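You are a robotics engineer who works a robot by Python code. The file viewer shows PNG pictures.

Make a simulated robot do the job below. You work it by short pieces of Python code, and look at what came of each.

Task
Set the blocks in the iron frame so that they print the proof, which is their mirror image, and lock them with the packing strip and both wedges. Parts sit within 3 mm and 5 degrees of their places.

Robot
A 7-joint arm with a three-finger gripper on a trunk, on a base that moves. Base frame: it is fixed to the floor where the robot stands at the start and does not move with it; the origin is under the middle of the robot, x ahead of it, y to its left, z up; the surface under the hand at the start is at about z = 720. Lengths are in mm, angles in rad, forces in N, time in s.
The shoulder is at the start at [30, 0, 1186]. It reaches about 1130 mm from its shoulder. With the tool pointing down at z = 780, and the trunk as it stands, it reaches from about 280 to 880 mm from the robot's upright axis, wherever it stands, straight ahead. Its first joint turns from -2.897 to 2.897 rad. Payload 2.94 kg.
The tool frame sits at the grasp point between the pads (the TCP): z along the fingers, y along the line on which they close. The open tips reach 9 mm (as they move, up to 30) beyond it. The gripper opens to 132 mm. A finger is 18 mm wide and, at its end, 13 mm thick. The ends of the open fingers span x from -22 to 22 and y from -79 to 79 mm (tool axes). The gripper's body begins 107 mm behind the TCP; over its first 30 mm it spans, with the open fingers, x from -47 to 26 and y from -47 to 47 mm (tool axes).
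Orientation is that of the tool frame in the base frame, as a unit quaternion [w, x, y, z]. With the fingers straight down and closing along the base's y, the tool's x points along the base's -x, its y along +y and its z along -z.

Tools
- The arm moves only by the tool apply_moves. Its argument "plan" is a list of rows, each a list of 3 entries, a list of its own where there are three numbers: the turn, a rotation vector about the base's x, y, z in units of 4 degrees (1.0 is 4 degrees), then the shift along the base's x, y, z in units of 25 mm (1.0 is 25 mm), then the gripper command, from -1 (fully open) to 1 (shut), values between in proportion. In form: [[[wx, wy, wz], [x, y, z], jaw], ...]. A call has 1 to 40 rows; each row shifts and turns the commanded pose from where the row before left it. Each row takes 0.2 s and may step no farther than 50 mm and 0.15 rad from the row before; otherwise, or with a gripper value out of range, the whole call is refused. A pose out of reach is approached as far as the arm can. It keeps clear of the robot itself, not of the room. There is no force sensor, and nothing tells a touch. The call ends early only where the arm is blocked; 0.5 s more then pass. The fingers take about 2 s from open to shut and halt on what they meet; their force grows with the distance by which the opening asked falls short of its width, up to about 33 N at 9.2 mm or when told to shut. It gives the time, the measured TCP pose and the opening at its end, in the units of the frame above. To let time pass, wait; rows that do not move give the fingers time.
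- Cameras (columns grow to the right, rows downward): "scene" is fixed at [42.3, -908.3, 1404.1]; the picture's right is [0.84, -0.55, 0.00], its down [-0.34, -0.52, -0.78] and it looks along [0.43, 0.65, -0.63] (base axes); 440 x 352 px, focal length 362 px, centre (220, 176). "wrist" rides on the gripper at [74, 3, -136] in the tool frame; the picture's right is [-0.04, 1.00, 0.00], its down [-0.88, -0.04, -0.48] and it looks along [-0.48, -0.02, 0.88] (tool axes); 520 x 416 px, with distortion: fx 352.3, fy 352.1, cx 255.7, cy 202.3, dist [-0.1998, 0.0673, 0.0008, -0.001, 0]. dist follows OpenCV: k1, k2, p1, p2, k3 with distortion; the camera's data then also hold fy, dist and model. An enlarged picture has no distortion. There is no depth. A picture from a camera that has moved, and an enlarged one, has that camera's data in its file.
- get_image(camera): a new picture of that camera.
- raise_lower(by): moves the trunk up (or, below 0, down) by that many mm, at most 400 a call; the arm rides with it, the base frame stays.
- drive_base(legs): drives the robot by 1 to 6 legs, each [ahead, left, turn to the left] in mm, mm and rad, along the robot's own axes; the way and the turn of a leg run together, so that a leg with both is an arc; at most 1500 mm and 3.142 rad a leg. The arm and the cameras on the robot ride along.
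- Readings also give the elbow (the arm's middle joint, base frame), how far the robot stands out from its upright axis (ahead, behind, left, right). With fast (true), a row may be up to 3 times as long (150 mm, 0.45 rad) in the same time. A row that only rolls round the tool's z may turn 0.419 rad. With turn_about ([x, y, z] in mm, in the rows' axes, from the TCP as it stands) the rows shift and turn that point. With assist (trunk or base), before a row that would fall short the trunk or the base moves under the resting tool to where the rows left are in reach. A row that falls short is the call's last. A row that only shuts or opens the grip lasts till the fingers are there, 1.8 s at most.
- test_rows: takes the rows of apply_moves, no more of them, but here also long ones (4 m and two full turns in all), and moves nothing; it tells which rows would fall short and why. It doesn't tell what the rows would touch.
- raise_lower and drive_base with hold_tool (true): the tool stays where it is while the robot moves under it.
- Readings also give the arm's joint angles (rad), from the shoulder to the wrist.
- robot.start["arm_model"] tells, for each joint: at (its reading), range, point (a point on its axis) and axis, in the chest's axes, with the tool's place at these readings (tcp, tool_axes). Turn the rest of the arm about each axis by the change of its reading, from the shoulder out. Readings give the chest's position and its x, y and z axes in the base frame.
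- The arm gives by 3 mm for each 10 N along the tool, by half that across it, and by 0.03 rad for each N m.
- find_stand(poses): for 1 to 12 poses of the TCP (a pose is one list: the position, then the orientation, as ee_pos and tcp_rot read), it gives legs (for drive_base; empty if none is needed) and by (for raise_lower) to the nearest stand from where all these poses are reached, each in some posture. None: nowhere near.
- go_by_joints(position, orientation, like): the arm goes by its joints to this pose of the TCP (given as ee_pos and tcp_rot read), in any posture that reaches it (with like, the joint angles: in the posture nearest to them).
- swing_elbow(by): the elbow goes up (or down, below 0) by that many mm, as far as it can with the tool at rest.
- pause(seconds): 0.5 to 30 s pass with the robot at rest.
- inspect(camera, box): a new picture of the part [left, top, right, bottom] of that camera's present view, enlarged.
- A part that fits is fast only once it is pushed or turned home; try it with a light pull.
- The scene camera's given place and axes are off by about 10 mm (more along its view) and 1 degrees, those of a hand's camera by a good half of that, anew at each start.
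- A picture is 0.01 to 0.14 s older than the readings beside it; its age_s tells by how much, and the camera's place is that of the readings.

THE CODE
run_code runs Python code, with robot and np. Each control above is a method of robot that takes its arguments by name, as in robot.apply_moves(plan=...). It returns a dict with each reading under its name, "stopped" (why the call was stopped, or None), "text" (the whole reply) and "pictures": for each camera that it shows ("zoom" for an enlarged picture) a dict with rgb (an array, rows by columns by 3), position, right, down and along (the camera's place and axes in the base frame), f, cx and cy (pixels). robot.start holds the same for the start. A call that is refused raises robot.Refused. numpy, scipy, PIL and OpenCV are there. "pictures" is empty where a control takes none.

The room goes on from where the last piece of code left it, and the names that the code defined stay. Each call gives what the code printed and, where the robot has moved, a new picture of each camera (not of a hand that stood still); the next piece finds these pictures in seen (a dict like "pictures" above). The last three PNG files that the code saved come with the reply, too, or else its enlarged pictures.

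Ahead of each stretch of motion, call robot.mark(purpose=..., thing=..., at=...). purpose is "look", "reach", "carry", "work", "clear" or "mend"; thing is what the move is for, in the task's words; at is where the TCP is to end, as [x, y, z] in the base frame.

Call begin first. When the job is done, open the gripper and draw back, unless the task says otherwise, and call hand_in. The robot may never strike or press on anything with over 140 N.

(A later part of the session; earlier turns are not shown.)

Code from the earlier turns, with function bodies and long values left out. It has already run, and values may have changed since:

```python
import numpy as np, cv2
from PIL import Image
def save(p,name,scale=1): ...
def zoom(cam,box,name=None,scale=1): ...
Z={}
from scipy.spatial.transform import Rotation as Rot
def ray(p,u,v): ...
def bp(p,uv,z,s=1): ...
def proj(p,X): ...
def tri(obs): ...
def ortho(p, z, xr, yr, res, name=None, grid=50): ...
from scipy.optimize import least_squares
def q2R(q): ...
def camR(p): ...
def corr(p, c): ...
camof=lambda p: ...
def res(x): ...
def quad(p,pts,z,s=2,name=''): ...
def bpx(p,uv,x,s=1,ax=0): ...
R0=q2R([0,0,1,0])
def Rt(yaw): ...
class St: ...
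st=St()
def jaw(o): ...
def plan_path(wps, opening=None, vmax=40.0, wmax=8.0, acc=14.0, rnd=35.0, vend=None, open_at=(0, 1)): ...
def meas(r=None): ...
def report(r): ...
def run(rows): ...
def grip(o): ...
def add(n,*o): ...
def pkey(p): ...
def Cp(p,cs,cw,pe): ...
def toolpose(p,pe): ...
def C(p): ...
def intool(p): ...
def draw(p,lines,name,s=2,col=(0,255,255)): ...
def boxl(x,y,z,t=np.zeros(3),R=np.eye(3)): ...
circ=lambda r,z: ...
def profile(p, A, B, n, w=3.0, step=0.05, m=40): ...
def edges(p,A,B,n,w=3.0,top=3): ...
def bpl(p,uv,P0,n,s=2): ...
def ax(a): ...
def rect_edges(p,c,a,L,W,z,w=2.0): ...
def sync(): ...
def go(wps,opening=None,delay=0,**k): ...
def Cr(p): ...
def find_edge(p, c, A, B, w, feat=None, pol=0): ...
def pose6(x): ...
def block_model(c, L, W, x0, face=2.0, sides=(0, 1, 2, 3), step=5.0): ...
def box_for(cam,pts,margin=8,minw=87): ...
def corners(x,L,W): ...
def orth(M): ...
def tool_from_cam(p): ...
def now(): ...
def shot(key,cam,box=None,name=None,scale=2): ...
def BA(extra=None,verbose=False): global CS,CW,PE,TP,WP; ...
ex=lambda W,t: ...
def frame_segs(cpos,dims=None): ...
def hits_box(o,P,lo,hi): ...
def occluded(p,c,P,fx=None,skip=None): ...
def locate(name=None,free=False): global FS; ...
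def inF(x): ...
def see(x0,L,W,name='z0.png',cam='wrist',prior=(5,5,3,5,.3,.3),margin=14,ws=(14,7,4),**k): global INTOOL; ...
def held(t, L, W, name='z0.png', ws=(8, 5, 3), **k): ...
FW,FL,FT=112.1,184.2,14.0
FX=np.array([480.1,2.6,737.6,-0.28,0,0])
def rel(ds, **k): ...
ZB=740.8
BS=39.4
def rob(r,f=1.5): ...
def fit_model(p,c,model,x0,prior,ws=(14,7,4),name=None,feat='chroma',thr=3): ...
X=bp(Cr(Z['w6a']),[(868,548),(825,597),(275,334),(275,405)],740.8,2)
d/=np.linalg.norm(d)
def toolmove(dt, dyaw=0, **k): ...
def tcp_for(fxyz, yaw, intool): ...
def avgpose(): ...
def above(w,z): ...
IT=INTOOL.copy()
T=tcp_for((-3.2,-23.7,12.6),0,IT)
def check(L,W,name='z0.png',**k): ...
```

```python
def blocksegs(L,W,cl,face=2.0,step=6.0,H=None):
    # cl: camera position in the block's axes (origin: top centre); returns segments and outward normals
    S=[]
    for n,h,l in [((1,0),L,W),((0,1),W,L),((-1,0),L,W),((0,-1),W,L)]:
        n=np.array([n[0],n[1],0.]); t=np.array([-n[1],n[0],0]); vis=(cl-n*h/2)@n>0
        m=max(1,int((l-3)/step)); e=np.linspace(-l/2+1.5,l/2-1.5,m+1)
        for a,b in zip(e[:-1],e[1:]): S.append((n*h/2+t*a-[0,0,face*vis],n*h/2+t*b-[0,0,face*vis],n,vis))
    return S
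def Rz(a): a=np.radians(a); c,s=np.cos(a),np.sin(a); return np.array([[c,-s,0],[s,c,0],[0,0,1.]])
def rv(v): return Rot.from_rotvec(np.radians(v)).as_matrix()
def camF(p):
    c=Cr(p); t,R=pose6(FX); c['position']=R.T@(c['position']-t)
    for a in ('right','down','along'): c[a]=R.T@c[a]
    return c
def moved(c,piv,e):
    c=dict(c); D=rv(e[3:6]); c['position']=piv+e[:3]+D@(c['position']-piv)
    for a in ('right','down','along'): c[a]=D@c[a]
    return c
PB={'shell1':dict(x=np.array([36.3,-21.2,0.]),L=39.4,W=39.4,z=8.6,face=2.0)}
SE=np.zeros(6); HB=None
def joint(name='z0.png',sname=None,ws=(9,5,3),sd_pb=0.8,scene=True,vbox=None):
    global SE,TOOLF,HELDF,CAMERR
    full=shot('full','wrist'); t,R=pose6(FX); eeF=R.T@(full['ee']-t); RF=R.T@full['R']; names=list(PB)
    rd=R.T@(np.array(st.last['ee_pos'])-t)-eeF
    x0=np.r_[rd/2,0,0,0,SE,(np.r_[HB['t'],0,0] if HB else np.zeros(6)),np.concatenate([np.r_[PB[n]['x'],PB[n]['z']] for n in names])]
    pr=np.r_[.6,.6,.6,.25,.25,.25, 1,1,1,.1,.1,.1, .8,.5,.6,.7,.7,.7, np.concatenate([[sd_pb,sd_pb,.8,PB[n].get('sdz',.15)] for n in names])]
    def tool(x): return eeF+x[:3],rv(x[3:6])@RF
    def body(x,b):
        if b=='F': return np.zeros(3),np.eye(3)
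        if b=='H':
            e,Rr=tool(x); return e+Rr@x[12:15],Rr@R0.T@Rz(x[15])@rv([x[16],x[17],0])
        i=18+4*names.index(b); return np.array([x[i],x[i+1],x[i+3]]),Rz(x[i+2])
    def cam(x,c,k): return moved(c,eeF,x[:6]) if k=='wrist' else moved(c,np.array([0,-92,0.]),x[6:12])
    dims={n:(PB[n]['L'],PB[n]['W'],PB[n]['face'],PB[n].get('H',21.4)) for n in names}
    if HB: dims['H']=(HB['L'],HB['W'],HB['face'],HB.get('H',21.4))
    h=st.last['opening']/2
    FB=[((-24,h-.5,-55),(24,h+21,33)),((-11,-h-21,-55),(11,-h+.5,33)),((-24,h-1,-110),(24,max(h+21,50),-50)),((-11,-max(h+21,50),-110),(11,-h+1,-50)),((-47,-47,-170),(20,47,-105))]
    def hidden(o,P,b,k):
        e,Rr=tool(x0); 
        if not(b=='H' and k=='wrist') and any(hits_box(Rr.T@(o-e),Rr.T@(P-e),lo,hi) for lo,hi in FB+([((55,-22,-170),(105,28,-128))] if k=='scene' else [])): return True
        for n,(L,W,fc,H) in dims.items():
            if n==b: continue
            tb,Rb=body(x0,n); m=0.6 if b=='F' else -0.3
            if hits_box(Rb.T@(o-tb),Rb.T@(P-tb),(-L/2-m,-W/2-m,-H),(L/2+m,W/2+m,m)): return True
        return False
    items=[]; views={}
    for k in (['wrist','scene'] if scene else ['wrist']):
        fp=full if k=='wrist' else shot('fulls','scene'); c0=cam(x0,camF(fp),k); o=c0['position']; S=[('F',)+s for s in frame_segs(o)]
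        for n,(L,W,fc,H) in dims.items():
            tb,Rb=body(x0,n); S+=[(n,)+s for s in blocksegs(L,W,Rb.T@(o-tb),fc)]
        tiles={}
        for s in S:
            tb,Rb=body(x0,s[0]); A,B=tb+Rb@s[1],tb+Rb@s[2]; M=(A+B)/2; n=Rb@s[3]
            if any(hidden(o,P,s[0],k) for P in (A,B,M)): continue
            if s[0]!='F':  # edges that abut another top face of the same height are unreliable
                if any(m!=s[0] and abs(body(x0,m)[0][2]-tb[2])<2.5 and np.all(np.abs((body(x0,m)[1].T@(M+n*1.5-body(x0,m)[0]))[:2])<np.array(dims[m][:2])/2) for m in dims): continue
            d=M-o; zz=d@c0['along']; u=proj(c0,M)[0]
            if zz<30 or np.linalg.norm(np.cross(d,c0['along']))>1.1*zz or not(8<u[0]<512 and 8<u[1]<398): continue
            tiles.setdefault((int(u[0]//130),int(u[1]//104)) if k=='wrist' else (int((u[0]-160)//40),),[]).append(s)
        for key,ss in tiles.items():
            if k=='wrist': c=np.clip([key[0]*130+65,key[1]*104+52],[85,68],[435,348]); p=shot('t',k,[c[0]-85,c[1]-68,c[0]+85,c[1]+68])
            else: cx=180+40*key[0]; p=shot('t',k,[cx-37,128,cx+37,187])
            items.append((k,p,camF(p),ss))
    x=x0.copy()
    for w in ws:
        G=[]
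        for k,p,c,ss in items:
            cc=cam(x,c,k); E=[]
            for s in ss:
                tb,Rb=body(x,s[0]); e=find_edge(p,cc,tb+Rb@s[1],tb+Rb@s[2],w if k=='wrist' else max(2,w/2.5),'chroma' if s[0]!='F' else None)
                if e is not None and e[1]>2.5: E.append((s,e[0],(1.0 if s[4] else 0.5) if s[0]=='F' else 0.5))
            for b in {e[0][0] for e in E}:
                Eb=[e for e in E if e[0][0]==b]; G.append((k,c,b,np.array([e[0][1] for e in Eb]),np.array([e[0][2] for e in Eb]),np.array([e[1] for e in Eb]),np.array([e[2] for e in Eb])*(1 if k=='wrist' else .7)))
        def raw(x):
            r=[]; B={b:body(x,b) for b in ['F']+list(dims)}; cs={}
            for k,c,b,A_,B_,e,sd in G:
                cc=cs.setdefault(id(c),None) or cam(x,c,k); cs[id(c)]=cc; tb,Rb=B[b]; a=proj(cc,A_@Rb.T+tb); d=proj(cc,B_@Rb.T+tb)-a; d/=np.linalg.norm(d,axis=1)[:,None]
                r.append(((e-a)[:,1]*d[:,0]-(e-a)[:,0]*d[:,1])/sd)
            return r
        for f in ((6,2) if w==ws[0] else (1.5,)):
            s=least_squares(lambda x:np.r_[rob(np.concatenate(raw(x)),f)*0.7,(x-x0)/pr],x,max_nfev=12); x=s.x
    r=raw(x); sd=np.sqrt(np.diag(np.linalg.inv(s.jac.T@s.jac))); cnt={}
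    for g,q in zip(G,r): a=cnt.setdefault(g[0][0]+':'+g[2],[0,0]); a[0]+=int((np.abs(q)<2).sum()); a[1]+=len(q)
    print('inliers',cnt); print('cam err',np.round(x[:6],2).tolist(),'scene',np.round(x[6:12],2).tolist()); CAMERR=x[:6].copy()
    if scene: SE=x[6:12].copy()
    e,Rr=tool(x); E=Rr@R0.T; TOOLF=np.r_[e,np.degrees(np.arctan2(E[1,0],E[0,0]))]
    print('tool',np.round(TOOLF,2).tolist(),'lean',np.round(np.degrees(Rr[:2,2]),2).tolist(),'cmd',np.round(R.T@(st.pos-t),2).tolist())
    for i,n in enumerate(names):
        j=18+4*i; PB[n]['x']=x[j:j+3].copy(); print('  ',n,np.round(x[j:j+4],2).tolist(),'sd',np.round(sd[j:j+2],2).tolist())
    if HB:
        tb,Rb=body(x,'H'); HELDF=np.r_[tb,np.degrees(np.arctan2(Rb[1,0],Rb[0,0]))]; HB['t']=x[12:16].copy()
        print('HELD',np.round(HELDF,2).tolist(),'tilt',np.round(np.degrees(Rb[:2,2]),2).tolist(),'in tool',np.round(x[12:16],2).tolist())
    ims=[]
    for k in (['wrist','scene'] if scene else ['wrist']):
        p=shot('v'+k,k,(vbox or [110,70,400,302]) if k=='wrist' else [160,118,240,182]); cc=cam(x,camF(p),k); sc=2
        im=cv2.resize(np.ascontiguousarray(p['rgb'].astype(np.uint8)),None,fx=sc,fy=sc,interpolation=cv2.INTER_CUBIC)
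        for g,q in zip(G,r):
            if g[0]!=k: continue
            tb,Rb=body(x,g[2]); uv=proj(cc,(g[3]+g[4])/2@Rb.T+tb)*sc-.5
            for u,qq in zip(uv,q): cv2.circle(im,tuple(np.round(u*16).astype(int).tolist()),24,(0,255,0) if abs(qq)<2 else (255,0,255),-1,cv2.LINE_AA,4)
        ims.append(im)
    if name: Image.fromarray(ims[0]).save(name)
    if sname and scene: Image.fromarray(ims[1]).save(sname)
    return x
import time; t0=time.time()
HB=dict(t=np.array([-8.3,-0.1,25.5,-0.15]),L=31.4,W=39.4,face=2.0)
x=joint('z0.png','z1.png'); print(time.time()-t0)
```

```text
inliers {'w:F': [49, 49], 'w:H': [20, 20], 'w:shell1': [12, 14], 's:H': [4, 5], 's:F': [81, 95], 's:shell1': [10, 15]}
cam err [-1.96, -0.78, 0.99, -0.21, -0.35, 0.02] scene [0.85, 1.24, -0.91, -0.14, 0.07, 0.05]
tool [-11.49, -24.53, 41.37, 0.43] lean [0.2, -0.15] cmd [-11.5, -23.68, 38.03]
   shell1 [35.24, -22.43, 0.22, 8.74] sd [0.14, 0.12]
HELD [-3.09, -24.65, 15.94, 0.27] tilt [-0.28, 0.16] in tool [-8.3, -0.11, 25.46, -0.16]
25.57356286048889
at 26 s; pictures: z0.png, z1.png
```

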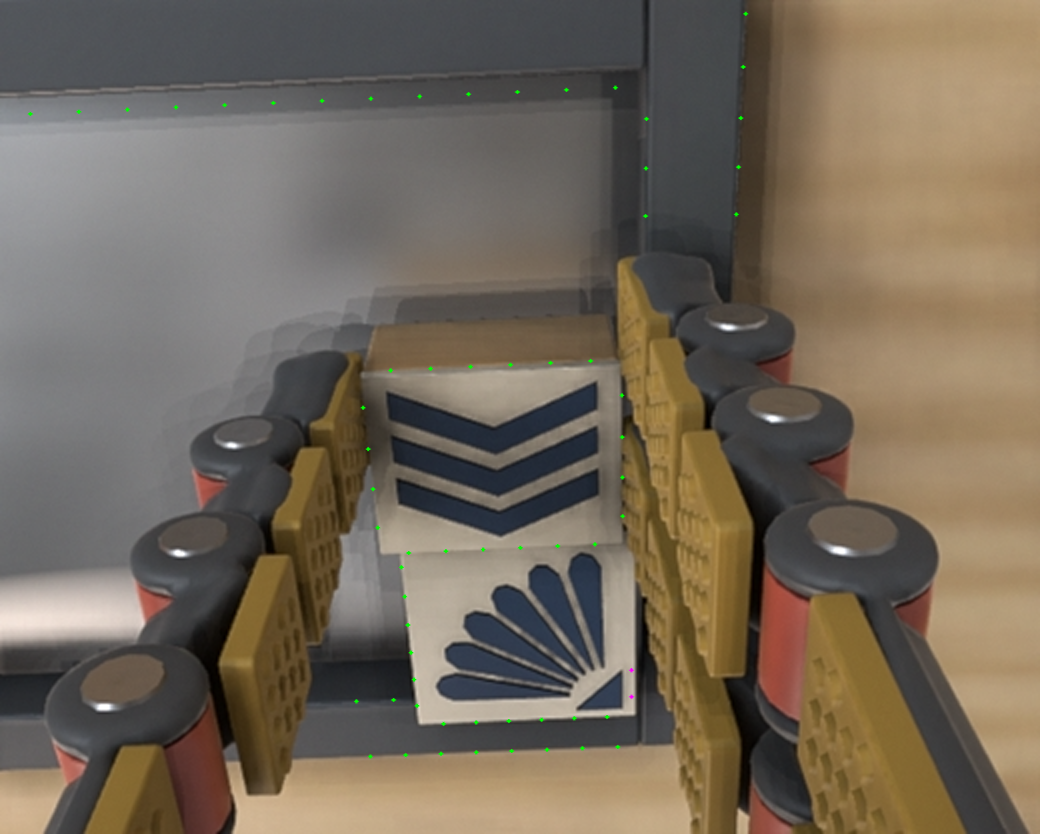

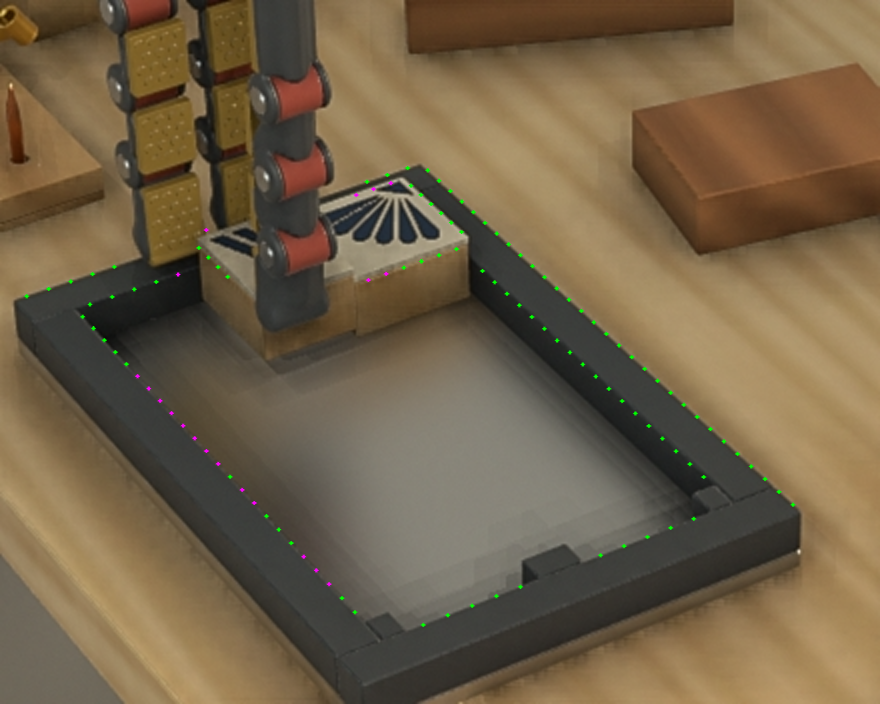

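```python
p=shot('c2','scene',[155,125,240,193]); a=cv2.cvtColor(Z['c']['rgb'].astype(np.uint8),cv2.COLOR_RGB2GRAY).astype(np.float32); b=cv2.cvtColor(p['rgb'].astype(np.uint8),cv2.COLOR_RGB2GRAY).astype(np.float32)
for sl in [np.s_[250:320,170:240],np.s_[180:240,360:420],np.s_[90:140,20:60]]:
    M=np.eye(2,3,dtype=np.float32); cc,M=cv2.findTransformECC(a[sl],b[sl],M,cv2.MOTION_TRANSLATION); print(cc,np.round(M[:,2],2).tolist())
shot('w7b','wrist',[245,40,335,112],'z0.png')
shot('w7c','wrist',[0,165,110,295],'z1.png')
t,R=pose6(FX)
draw(shot('w7d','wrist',[0,30,400,350]),boxl((-FW/2,FW/2),(-FL,0),(0,0),t,R)+boxl((-FW/2-FT,FW/2+FT),(-FL-FT,FT),(0,0),t,R),'z2.png')
```

```text
0.9825362764620389 [0.2199999988079071, -0.25]
0.9997205927224384 [-0.009999999776482582, 0.019999999552965164]
0.9982236826408626 [0.05999999865889549, -0.07999999821186066]
at 26 s; pictures: z0.png, z1.png, z2.png
```

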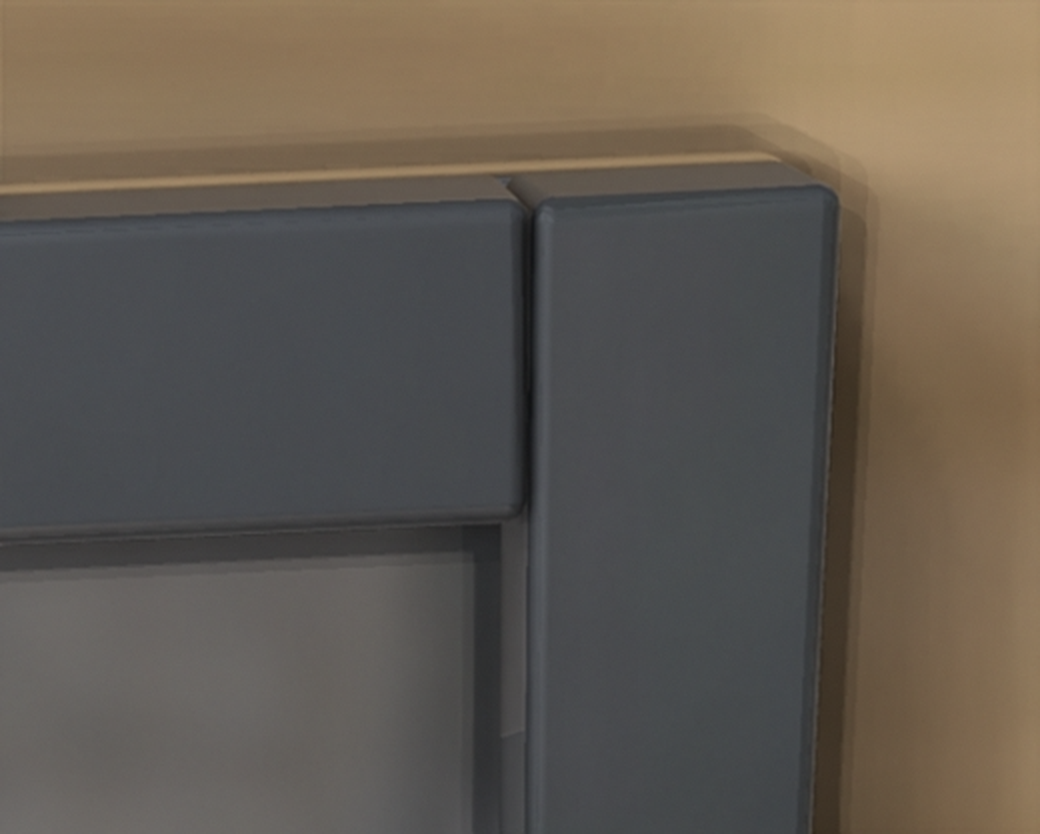

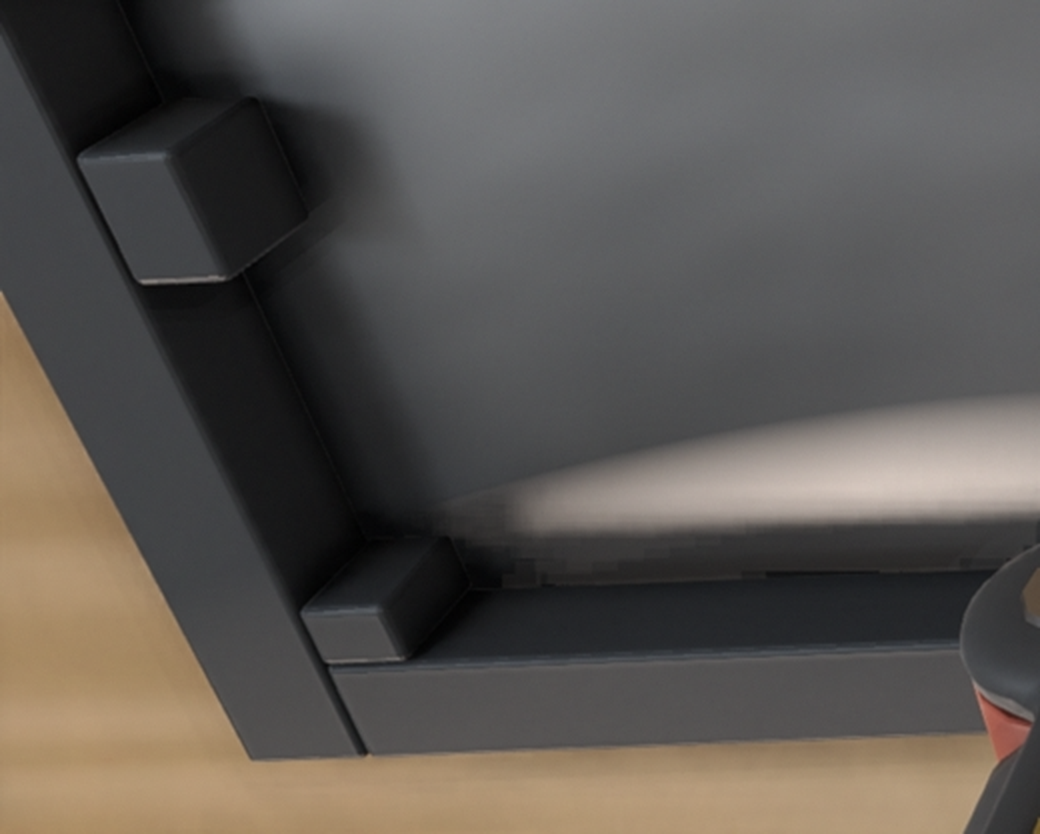

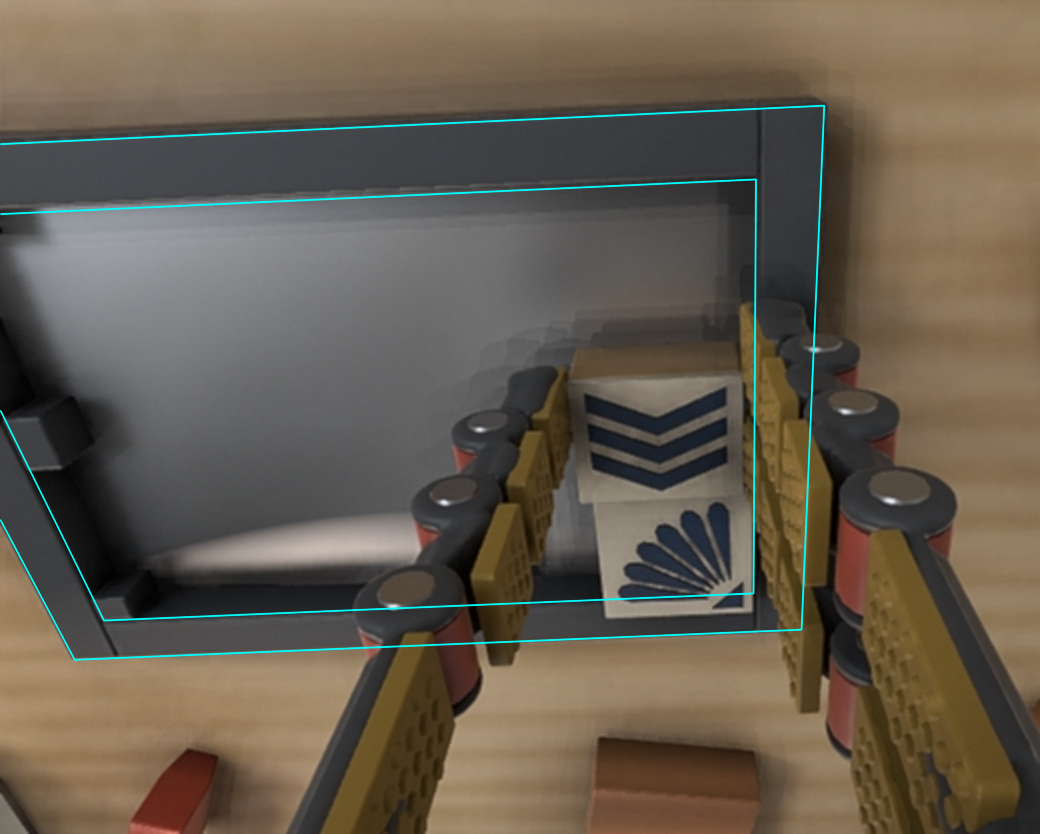

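```python
def frame_segs(cpos,dims=None):
    W,L,T=FW,FL,FT; S=[]
    def line(a,b,n):
        a=np.array(a,float);b=np.array(b,float); n=np.array(n,float); d=(a+b)/2-cpos
        if d@n<8: return
        th=np.arctan2(d@n,-d[2]); sh=-n*0.8*(np.sin(th)+np.cos(th)-1)/np.cos(th)
        m=int(np.linalg.norm(b-a)/9); e=np.linspace(0,1,m+1)
        for u,v in zip(e[:-1],e[1:]): S.append((a+(b-a)*u+sh,a+(b-a)*v+sh,n,False))
    line((-W/2-T+2,T,0),(W/2+T-2,T,0),(0,1,0)); line((-W/2-T+2,-L-T,0),(W/2+T-2,-L-T,0),(0,-1,0))
    line((W/2+T,T-2,0),(W/2+T,-L-T+2,0),(1,0,0)); line((-W/2-T,T-2,0),(-W/2-T,-L-T+2,0),(-1,0,0))
    return S
_fe=find_edge
def find_edge(p,c,A,B,w,feat=None,pol=0): return _fe(p,c,A,B,w,'chroma')
PB['shell1']['x']=np.array([36.3,-21.2,0.]); SE=np.zeros(6); HB['t']=np.array([-8.3,-0.1,25.5,-0.15])
x=joint('z0.png','z1.png',ws=(6,4,2.5))
# hand-read corners for comparison
pts=[('w7b',(528,524),(-FW/2,0)),('w7b',(838,186),(-FW/2-FT,FT)),('w7c',(248,760),(FW/2+FT,-FL-FT)),('w7c',(368,756),(FW/2+FT,-FL)),('w7c',(327,664),(FW/2,-FL)),('w7a',(743,664),(FW/2+FT,0)),('w7c',(167,155),(-7.5,-FL+9.4)),('w7c',(229,281),(7.5,-FL+9.4))]
eeF=pose6(FX)[1].T@(Z['w7b']['ee']-FX[:3])
for k,uv,n in pts: print(n,np.round(bp(moved(camF(Z[k]),eeF,CAMERR),[uv],0,2)[0,:2],2).tolist())
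```

```text
inliers {'w:F': [16, 16], 'w:H': [20, 20], 'w:shell1': [12, 14], 's:H': [5, 5], 's:F': [29, 29], 's:shell1': [6, 15]}
cam err [0.05, -0.7, -0.87, 0.14, -0.05, 0.27] scene [0.33, -0.01, 0.05, -0.0, 0.01, 0.0]
tool [-9.48, -24.45, 39.51, 0.69] lean [-0.1, 0.19] cmd [-11.5, -23.68, 38.03]
   shell1 [35.3, -21.69, 0.36, 8.62] sd [0.16, 0.11]
HELD [-1.25, -24.37, 14.06, 0.58] tilt [-0.07, -0.26] in tool [-8.28, -0.11, 25.44, -0.11]
(-56.05, 0) [-56.87, -0.07]
(-70.05, 14.0) [-70.82, 13.6]
(70.05, -198.2) [69.38, -198.23]
(70.05, -184.2) [69.49, -184.43]
(56.05, -184.2) [55.9, -183.97]
(70.05, 0) [69.23, 0.37]
(-7.5, -174.79999999999998) [-7.08, -175.5]
(7.5, -174.79999999999998) [6.99, -175.17]
at 26 s; pictures: z0.png, z1.png
```

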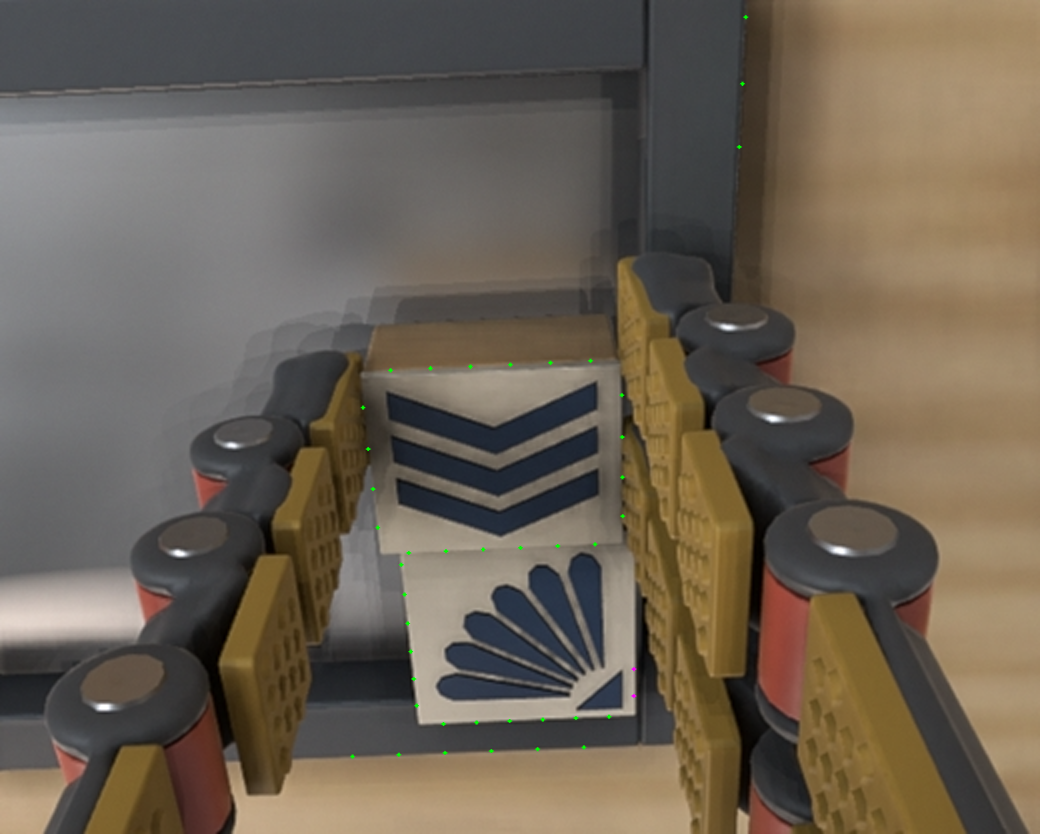

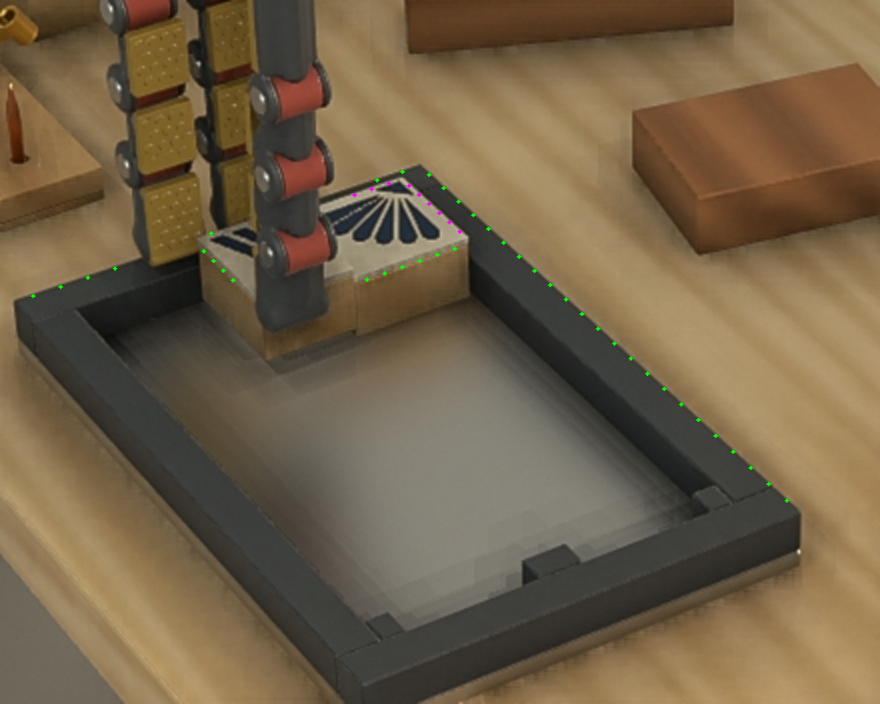

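```python
r=rel([(2.5,4.0,-4.9,-0.4)],vmax=3,acc=2)
x=joint('z0.png',None,ws=(6,4,2.5))
```

```text
t 26.8 pos [470.6 -18.4 772.9] cmd [471.  -17.  770.7] yaw -0.34 cmd -0.42 lean [-0.0, -0.34] open 39.9 stopped None j [0.04, 0.43, 0.76, 1.75, -0.02, 0.19, -0.01]
inliers {'w:F': [15, 15], 'w:H': [14, 14], 'w:shell1': [18, 18], 's:H': [5, 5], 's:F': [30, 30], 's:shell1': [7, 15]}
cam err [0.75, 0.12, -0.83, 0.14, 0.17, 0.24] scene [0.27, -0.15, 0.11, -0.03, 0.02, -0.0]
tool [-7.65, -20.98, 34.77, 0.06] lean [-0.08, -0.14] cmd [-9.0, -19.68, 33.13]
   shell1 [36.48, -21.33, 0.02, 8.73] sd [0.15, 0.11]
HELD [0.56, -21.17, 9.36, -0.1] tilt [0.11, 0.1] in tool [-8.25, -0.14, 25.39, -0.16]
at 27 s; pictures: scene, wrist, z0.png
```

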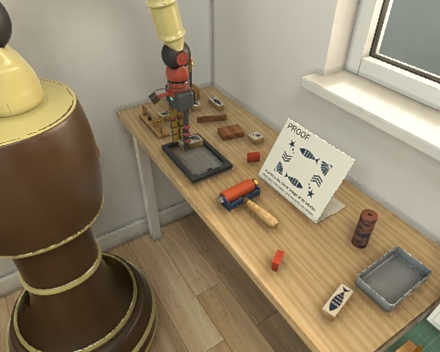

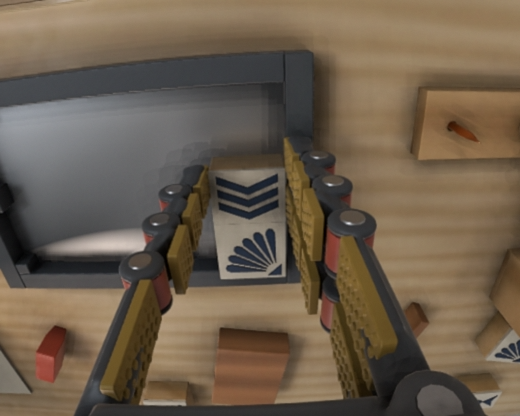

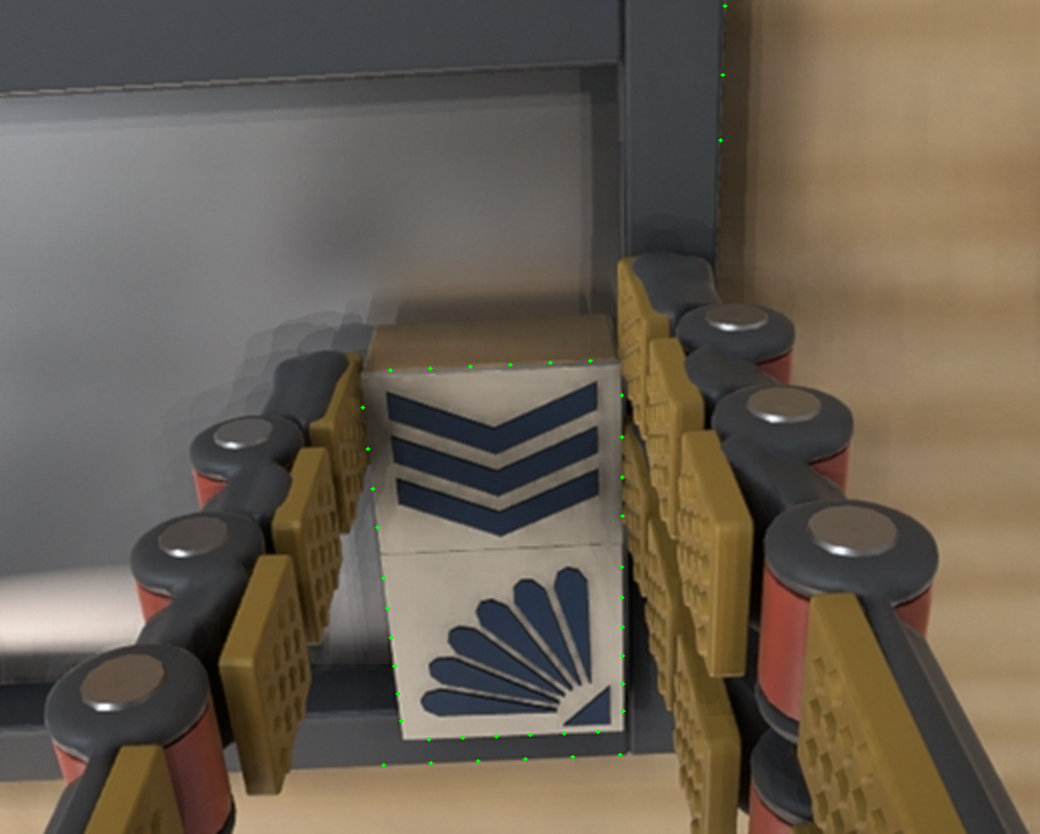

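```python
robot.mark(purpose='clear',thing='chevron block',at=[471,-17,815])
r=grip(48)
PB['chev2']=dict(x=np.array([0.56,-21.2,-0.1]),L=31.4,W=39.4,z=8.6,face=2.0); HB=None
x=joint('z0.png',None,ws=(6,4,2.5),scene=False)
```

```text
t 27.6 pos [471.1 -17.2 771.8] cmd [471.  -17.  770.7] yaw -0.34 cmd -0.42 lean [-0.12, -0.34] open 47.9 stopped None j [0.04, 0.43, 0.76, 1.75, -0.02, 0.2, -0.01]
inliers {'w:F': [17, 17], 'w:chev2': [11, 14], 'w:shell1': [18, 18]}
cam err [-0.04, -1.22, -0.33, -0.04, -0.25, 0.02] scene [0.27, -0.15, 0.11, -0.03, 0.02, -0.0]
tool [-6.38, -20.13, 33.34, -0.05] lean [0.16, -0.3] cmd [-9.0, -19.68, 33.13]
   shell1 [36.31, -21.29, -0.07, 8.64] sd [0.18, 0.2]
   chev2 [0.53, -20.83, -0.2, 8.66] sd [0.26, 0.15]
at 28 s; pictures: scene, wrist, z0.png
```

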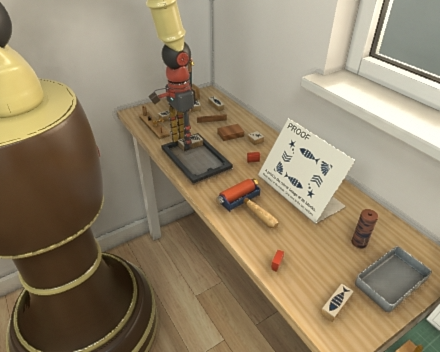

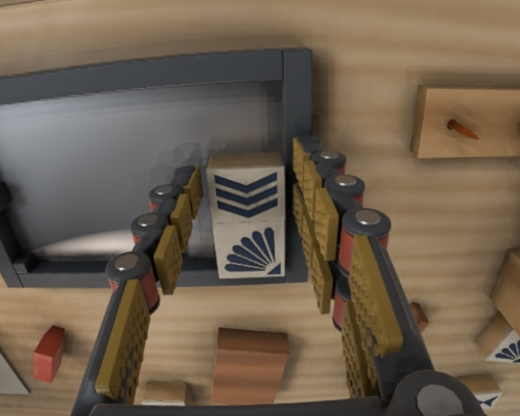

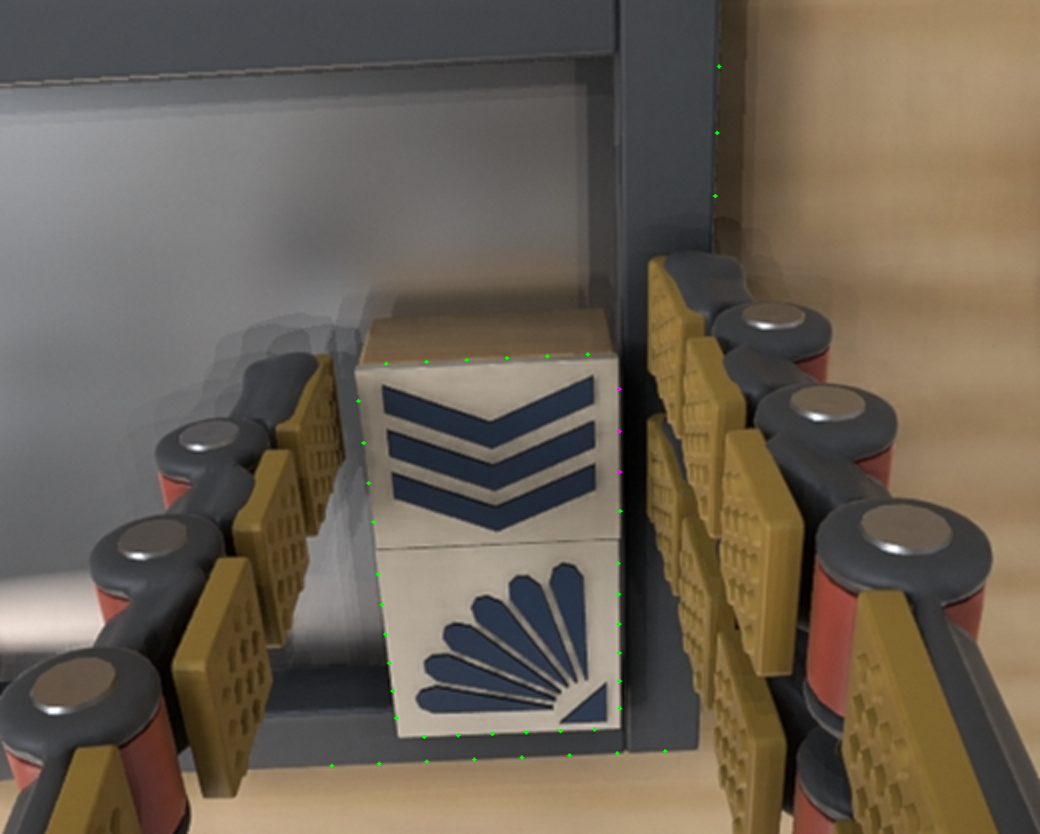

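```python
q=bp(C(Z['s1b']),[(53,166),(158,151),(71,204)],ZB,2); u=(q[1]-q[0]); u/=np.linalg.norm(u); v=np.array([u[1],-u[0],0]); s2c=q[0]+19.7*(u+v); print(q,s2c,np.degrees(np.arctan2(u[1],u[0])))
OB={}
for nm,k,cor,z in [('stand1','s1b',[(71,205),(216,167),(294,232),(147,273)],766.3),('stand2','s1a',[(250,403),(367,370),(434,418),(315,452)],766.3)]:
    X=bp(C(Z[k]),cor,z,2); print(nm,X[:,:2].tolist()); c=X.mean(0); OB[nm]=((c[0]-25,c[1]-25,719),(c[0]+25,c[1]+25,767.5))
for nm,base,top in [('pen1',(211,578),(187,245)),('pen2',(340,410),(332,58))]:
    B=bp(C(Z['s1a']),[base],766.3,2)[0]; T_=bpx(C(Z['s1a']),[top],B[1],2,1)[0]; print(nm,B,T_); OB[nm]=((B[0]-7,B[1]-7,760),(B[0]+(7 if nm=='pen1' else 20),B[1]+7,T_[2]+1))
OB['board']=((432,65,719),(485,275,790)); OB['lwall']=((0,360,0),(900,400,2000)); OB['bwall']=((822,-1000,0),(900,400,2000)); OB['sill']=((760,-900,945),(830,-215,980))
OB['card']=((590,-505,719),(715,-262,890)); OB['roller']=((430,-470,719),(580,-275,785))
def handpts(o):
    h=o/2; B=[((-22,h,10),(22,h+13,32)),((-9,-h-13,10),(9,-h,32)),((-24,h,-55),(24,h+20,12)),((-11,-h-20,-55),(11,-h,12)),((-24,min(h,25),-107),(24,max(47,h+20),-55)),((-11,-max(47,h+20),-107),(11,-min(h,25),-55)),((-47,-47,-170),(26,47,-107)),((55,-22,-172),(104,28,-130)),((-34,-34,-240),(34,34,-170))]
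    P=[]
    for lo,hi in B:
        g=[np.linspace(a,b,max(2,int((b-a)/6)+1)) for a,b in zip(lo,hi)]; P.append(np.stack(np.meshgrid(*g),-1).reshape(-1,3))
    return np.vstack(P)
def clearance(rows,o,start=None,extra=None):
    P=handpts(o); 
    if extra is not None: P=np.vstack([P,extra])
    p,y=(st.pos.copy(),st.yaw) if start is None else (np.array(start[:3],float),start[3]); out={}
    for r_ in rows:
        for f in range(3):
            p=p+np.array(r_[1])*25/3; y+=r_[0][2]*4/3; Q=P@Rt(y).T+p
            for n,(lo,hi) in OB.items():
                d=np.linalg.norm(np.maximum(0,np.maximum(np.array(lo)-Q,Q-np.array(hi))),axis=1).min()
                if d<out.get(n,(1e9,))[0]: out[n]=(round(float(d),1),np.round(p).tolist())
    print({n:v for n,v in out.items() if v[0]<30})
wps=[(st.pos[0],st.pos[1],835,0),(490,240,850,70),(s2c[0]-25,s2c[1]+3,835,75),(s2c[0],s2c[1],800,75)]
rows=plan_path(wps,rnd=[30,50,20]); clearance(rows,48); print(len(rows))
clearance([[[0,0,0],[0,0,-32/25/4],0]]*4,48,start=wps[-1])
print(robot.test_rows(plan=rows)['text'])
```

```text
[[579.9 295.5 740.8]
 [612.5 286.5 740.8]
 [573.1 269.6 740.8]] [593.7 271.3 740.8] -15.322368962845593
stand1 [[552.4129761737493, 224.02663860250868], [600.5307462420097, 221.99030487249024], [600.2814202787101, 172.83493024178006], [551.9306693316196, 174.18629420031607]]
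stand2 [[650.3482385443207, 309.8932033891135], [700.2058888586321, 310.800987713508], [700.7610770810576, 262.49625960676553], [650.9370156686197, 261.9885045141116]]
pen1 [574.8 197.8 766.3] [575.6 197.8 884.8]
pen2 [675.2 286.9 766.3] [679.6 286.9 896.1]
{'stand2': (18.8, [594.0, 271.0, 800.0]), 'pen1': (24.9, [515.0, 250.0, 845.0]), 'pen2': (21.6, [594.0, 271.0, 800.0]), 'board': (15.7, [474.0, 29.0, 838.0]), 'lwall': (29.4, [578.0, 273.0, 822.0])}
16
{'stand2': (11.6, [594.0, 271.0, 768.0]), 'pen1': (12.2, [594.0, 271.0, 768.0]), 'pen2': (19.2, [594.0, 271.0, 768.0])}
every row is in reach
at 28 s; pictures: scene, wrist
```

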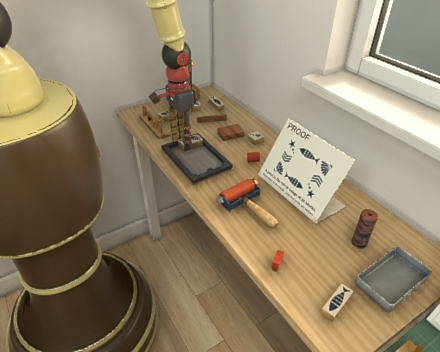

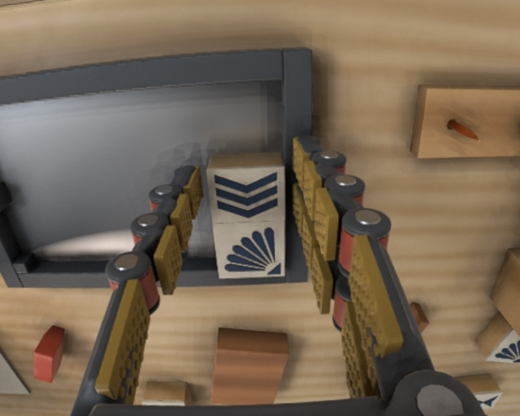

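```python
robot.mark(purpose='reach',thing='star block',at=[float(s2c[0]),float(s2c[1]),768])
r=go(wps,rnd=[30,50,20])
x=see([s2c[0],s2c[1],ZB,-15.3],BS,BS,prior=(5,5,1.5,5,.2,.2),ws=(20,8,4))
shot('s8a','scene',[130,20,240,125],'z1.png')
```

```text
t 31.3 pos [595.1 270.7 799.7] cmd [593.7 271.3 800. ] yaw 75.05 cmd 75.00 lean [-0.09, -0.07] open 47.9 stopped None j [-0.44, 0.68, 0.55, 1.35, 0.0, 0.56, -0.87]
seen [593.13, 270.71, 740.51, -13.26, -0.17, 0.02] (28, 28) in tool [-1.13, 2.66, 59.2, 1.7]
at 31 s; pictures: scene, wrist, z0.png, z1.png
```

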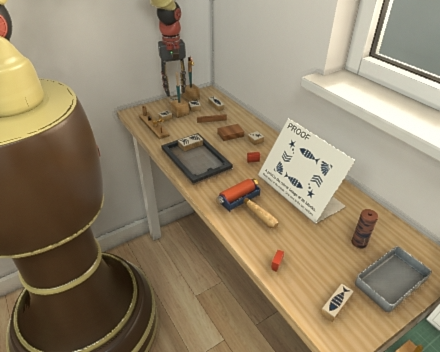

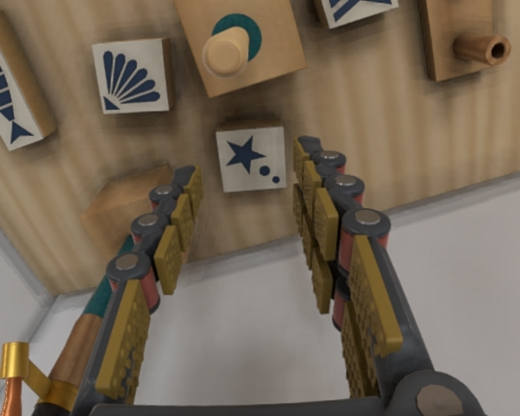

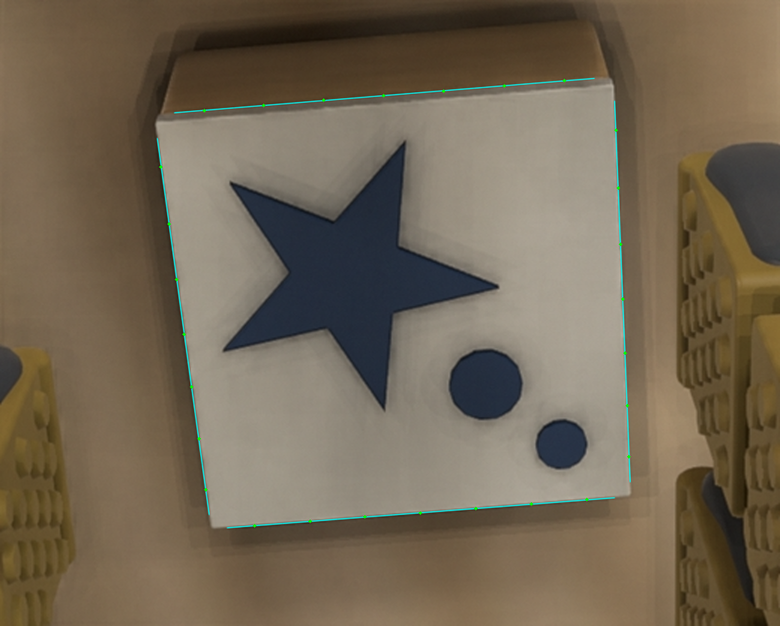

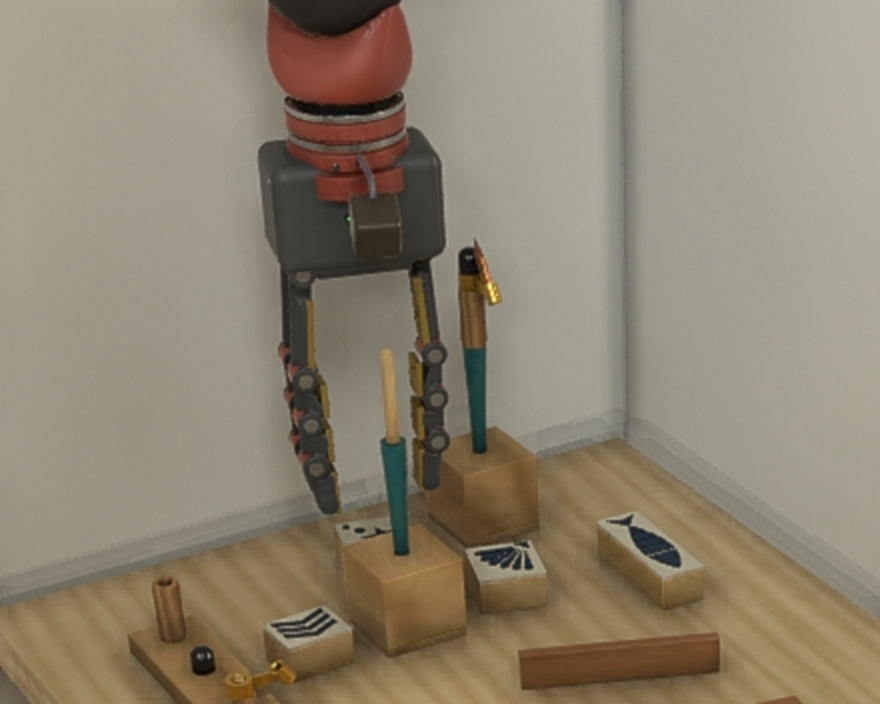

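```python
ts=INTOOL.copy(); pw=shot('w8full','wrist')
print('pen top',tri([(Cr(pw),(223,58),1),(Cr(Z['s8a']),(387,352),2)]))
xs2=see([641,200,ZB,-17.5],BS,BS,'z0.png',prior=(5,5,1.5,5,.2,.2),ws=(20,8,4))
r=toolmove((ts[0]-0.3,ts[1],ts[2]-27.0),ts[3],vmax=14,acc=6)
x=held([0,0,27,0],BS,BS,'z1.png',ws=(16,6,3))
```

```text
pen top (array([575.8, 198.6, 883.6]), [0.49, 0.49])
seen [641.99, 201.56, 740.13, -16.78, 0.05, 0.18] (23, 28) in tool [53.06, -62.39, 59.47, -1.82]
t 32.7 pos [593.2 272.  768.3] cmd [591.5 273.3 767.8] yaw 76.76 cmd 76.70 lean [-0.14, 0.18] open 47.9 stopped None j [-0.45, 0.74, 0.56, 1.32, 0.01, 0.52, -0.9]
seen [594.39, 271.02, 740.06, 76.68, 0.09, -0.07] (28, 28) in tool [-0.02, -0.39, 28.07, -0.12]
at 33 s; pictures: scene, wrist, z0.png, z1.png
```

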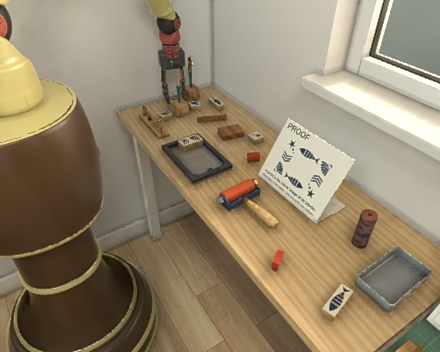

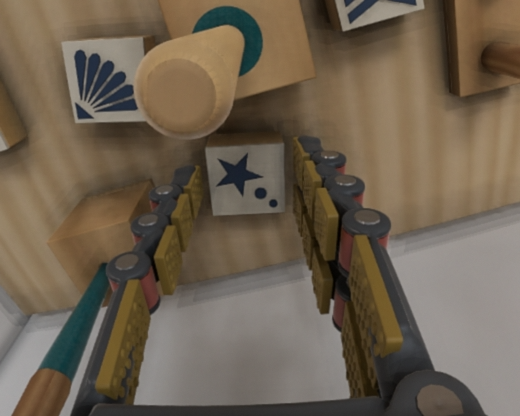

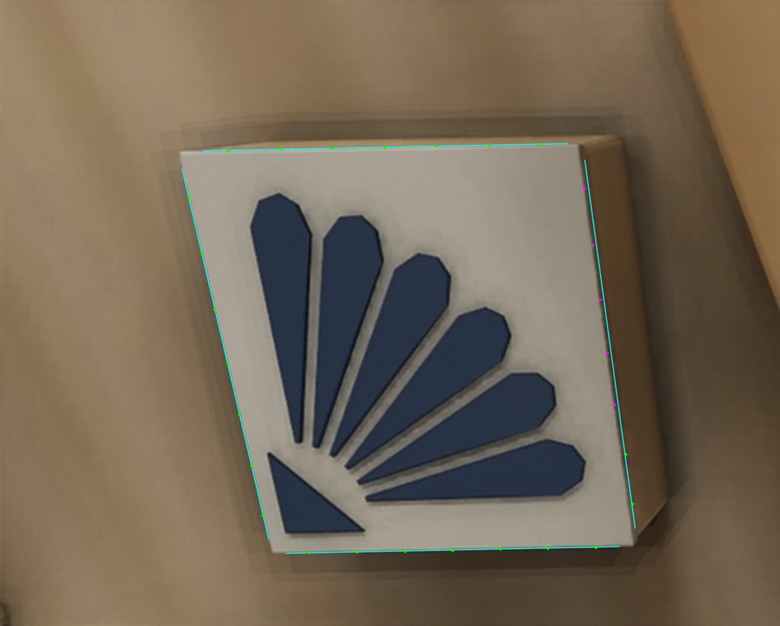

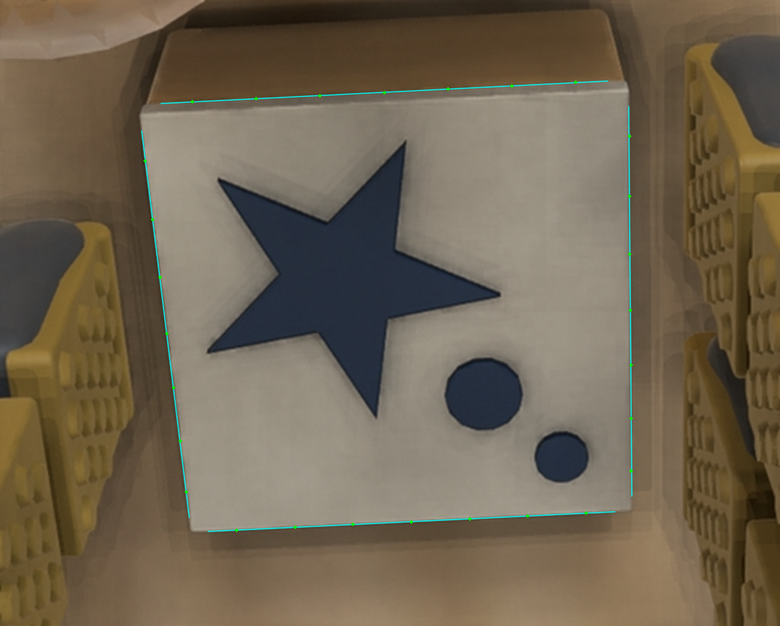

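```python
r=run([[[0,0,0],[0,0,-1.5/25],jaw(48)],[[0,0,0],[0,0,0],jaw(48)],[[0,0,0],[0,0,0],jaw(35)]])
x=held([0,0,26.8,0],BS,BS); IT=INTOOL.copy()
def cube(t,L,W,H=21.4):
    g=[np.linspace(t[0]-L/2,t[0]+L/2,int(L/6)+2),np.linspace(t[1]-W/2,t[1]+W/2,int(W/6)+2),[t[2],t[2]+H]]; return np.stack(np.meshgrid(*g),-1).reshape(-1,3)
T=tcp_for((-32.5,-66,15.5),-90,IT); print(T)
wps=[(st.pos[0]-2,st.pos[1],845,76.7),(520,270,862,65),(470,200,865,25),(455,20,858,-70),above(T,820),T]
rows=plan_path(wps,rnd=[25,30,40,40,20],vend=7); clearance(rows,40,extra=cube(IT,BS,BS)); print(len(rows))
```

```text
t 33.7 pos [592.8 272.  765.3] cmd [591.5 273.3 766.3] yaw 76.76 cmd 76.70 lean [-0.14, 0.18] open 40.2 stopped None j [-0.45, 0.74, 0.56, 1.32, 0.01, 0.52, -0.9]
seen [592.59, 271.12, 740.18, 76.67, -0.04, -0.01] (28, 28) in tool [0.65, -0.07, 26.06, -0.1]
[447.3 -63.9 779.2 -90.2]
{'stand1': (25.9, [590.0, 273.0, 814.0]), 'stand2': (17.7, [591.0, 273.0, 768.0]), 'pen1': (12.7, [591.0, 273.0, 768.0]), 'pen2': (23.2, [591.0, 273.0, 768.0]), 'board': (20.9, [456.0, 37.0, 858.0]), 'lwall': (28.9, [553.0, 271.0, 854.0])}
29
at 34 s; pictures: scene, wrist, z0.png
```

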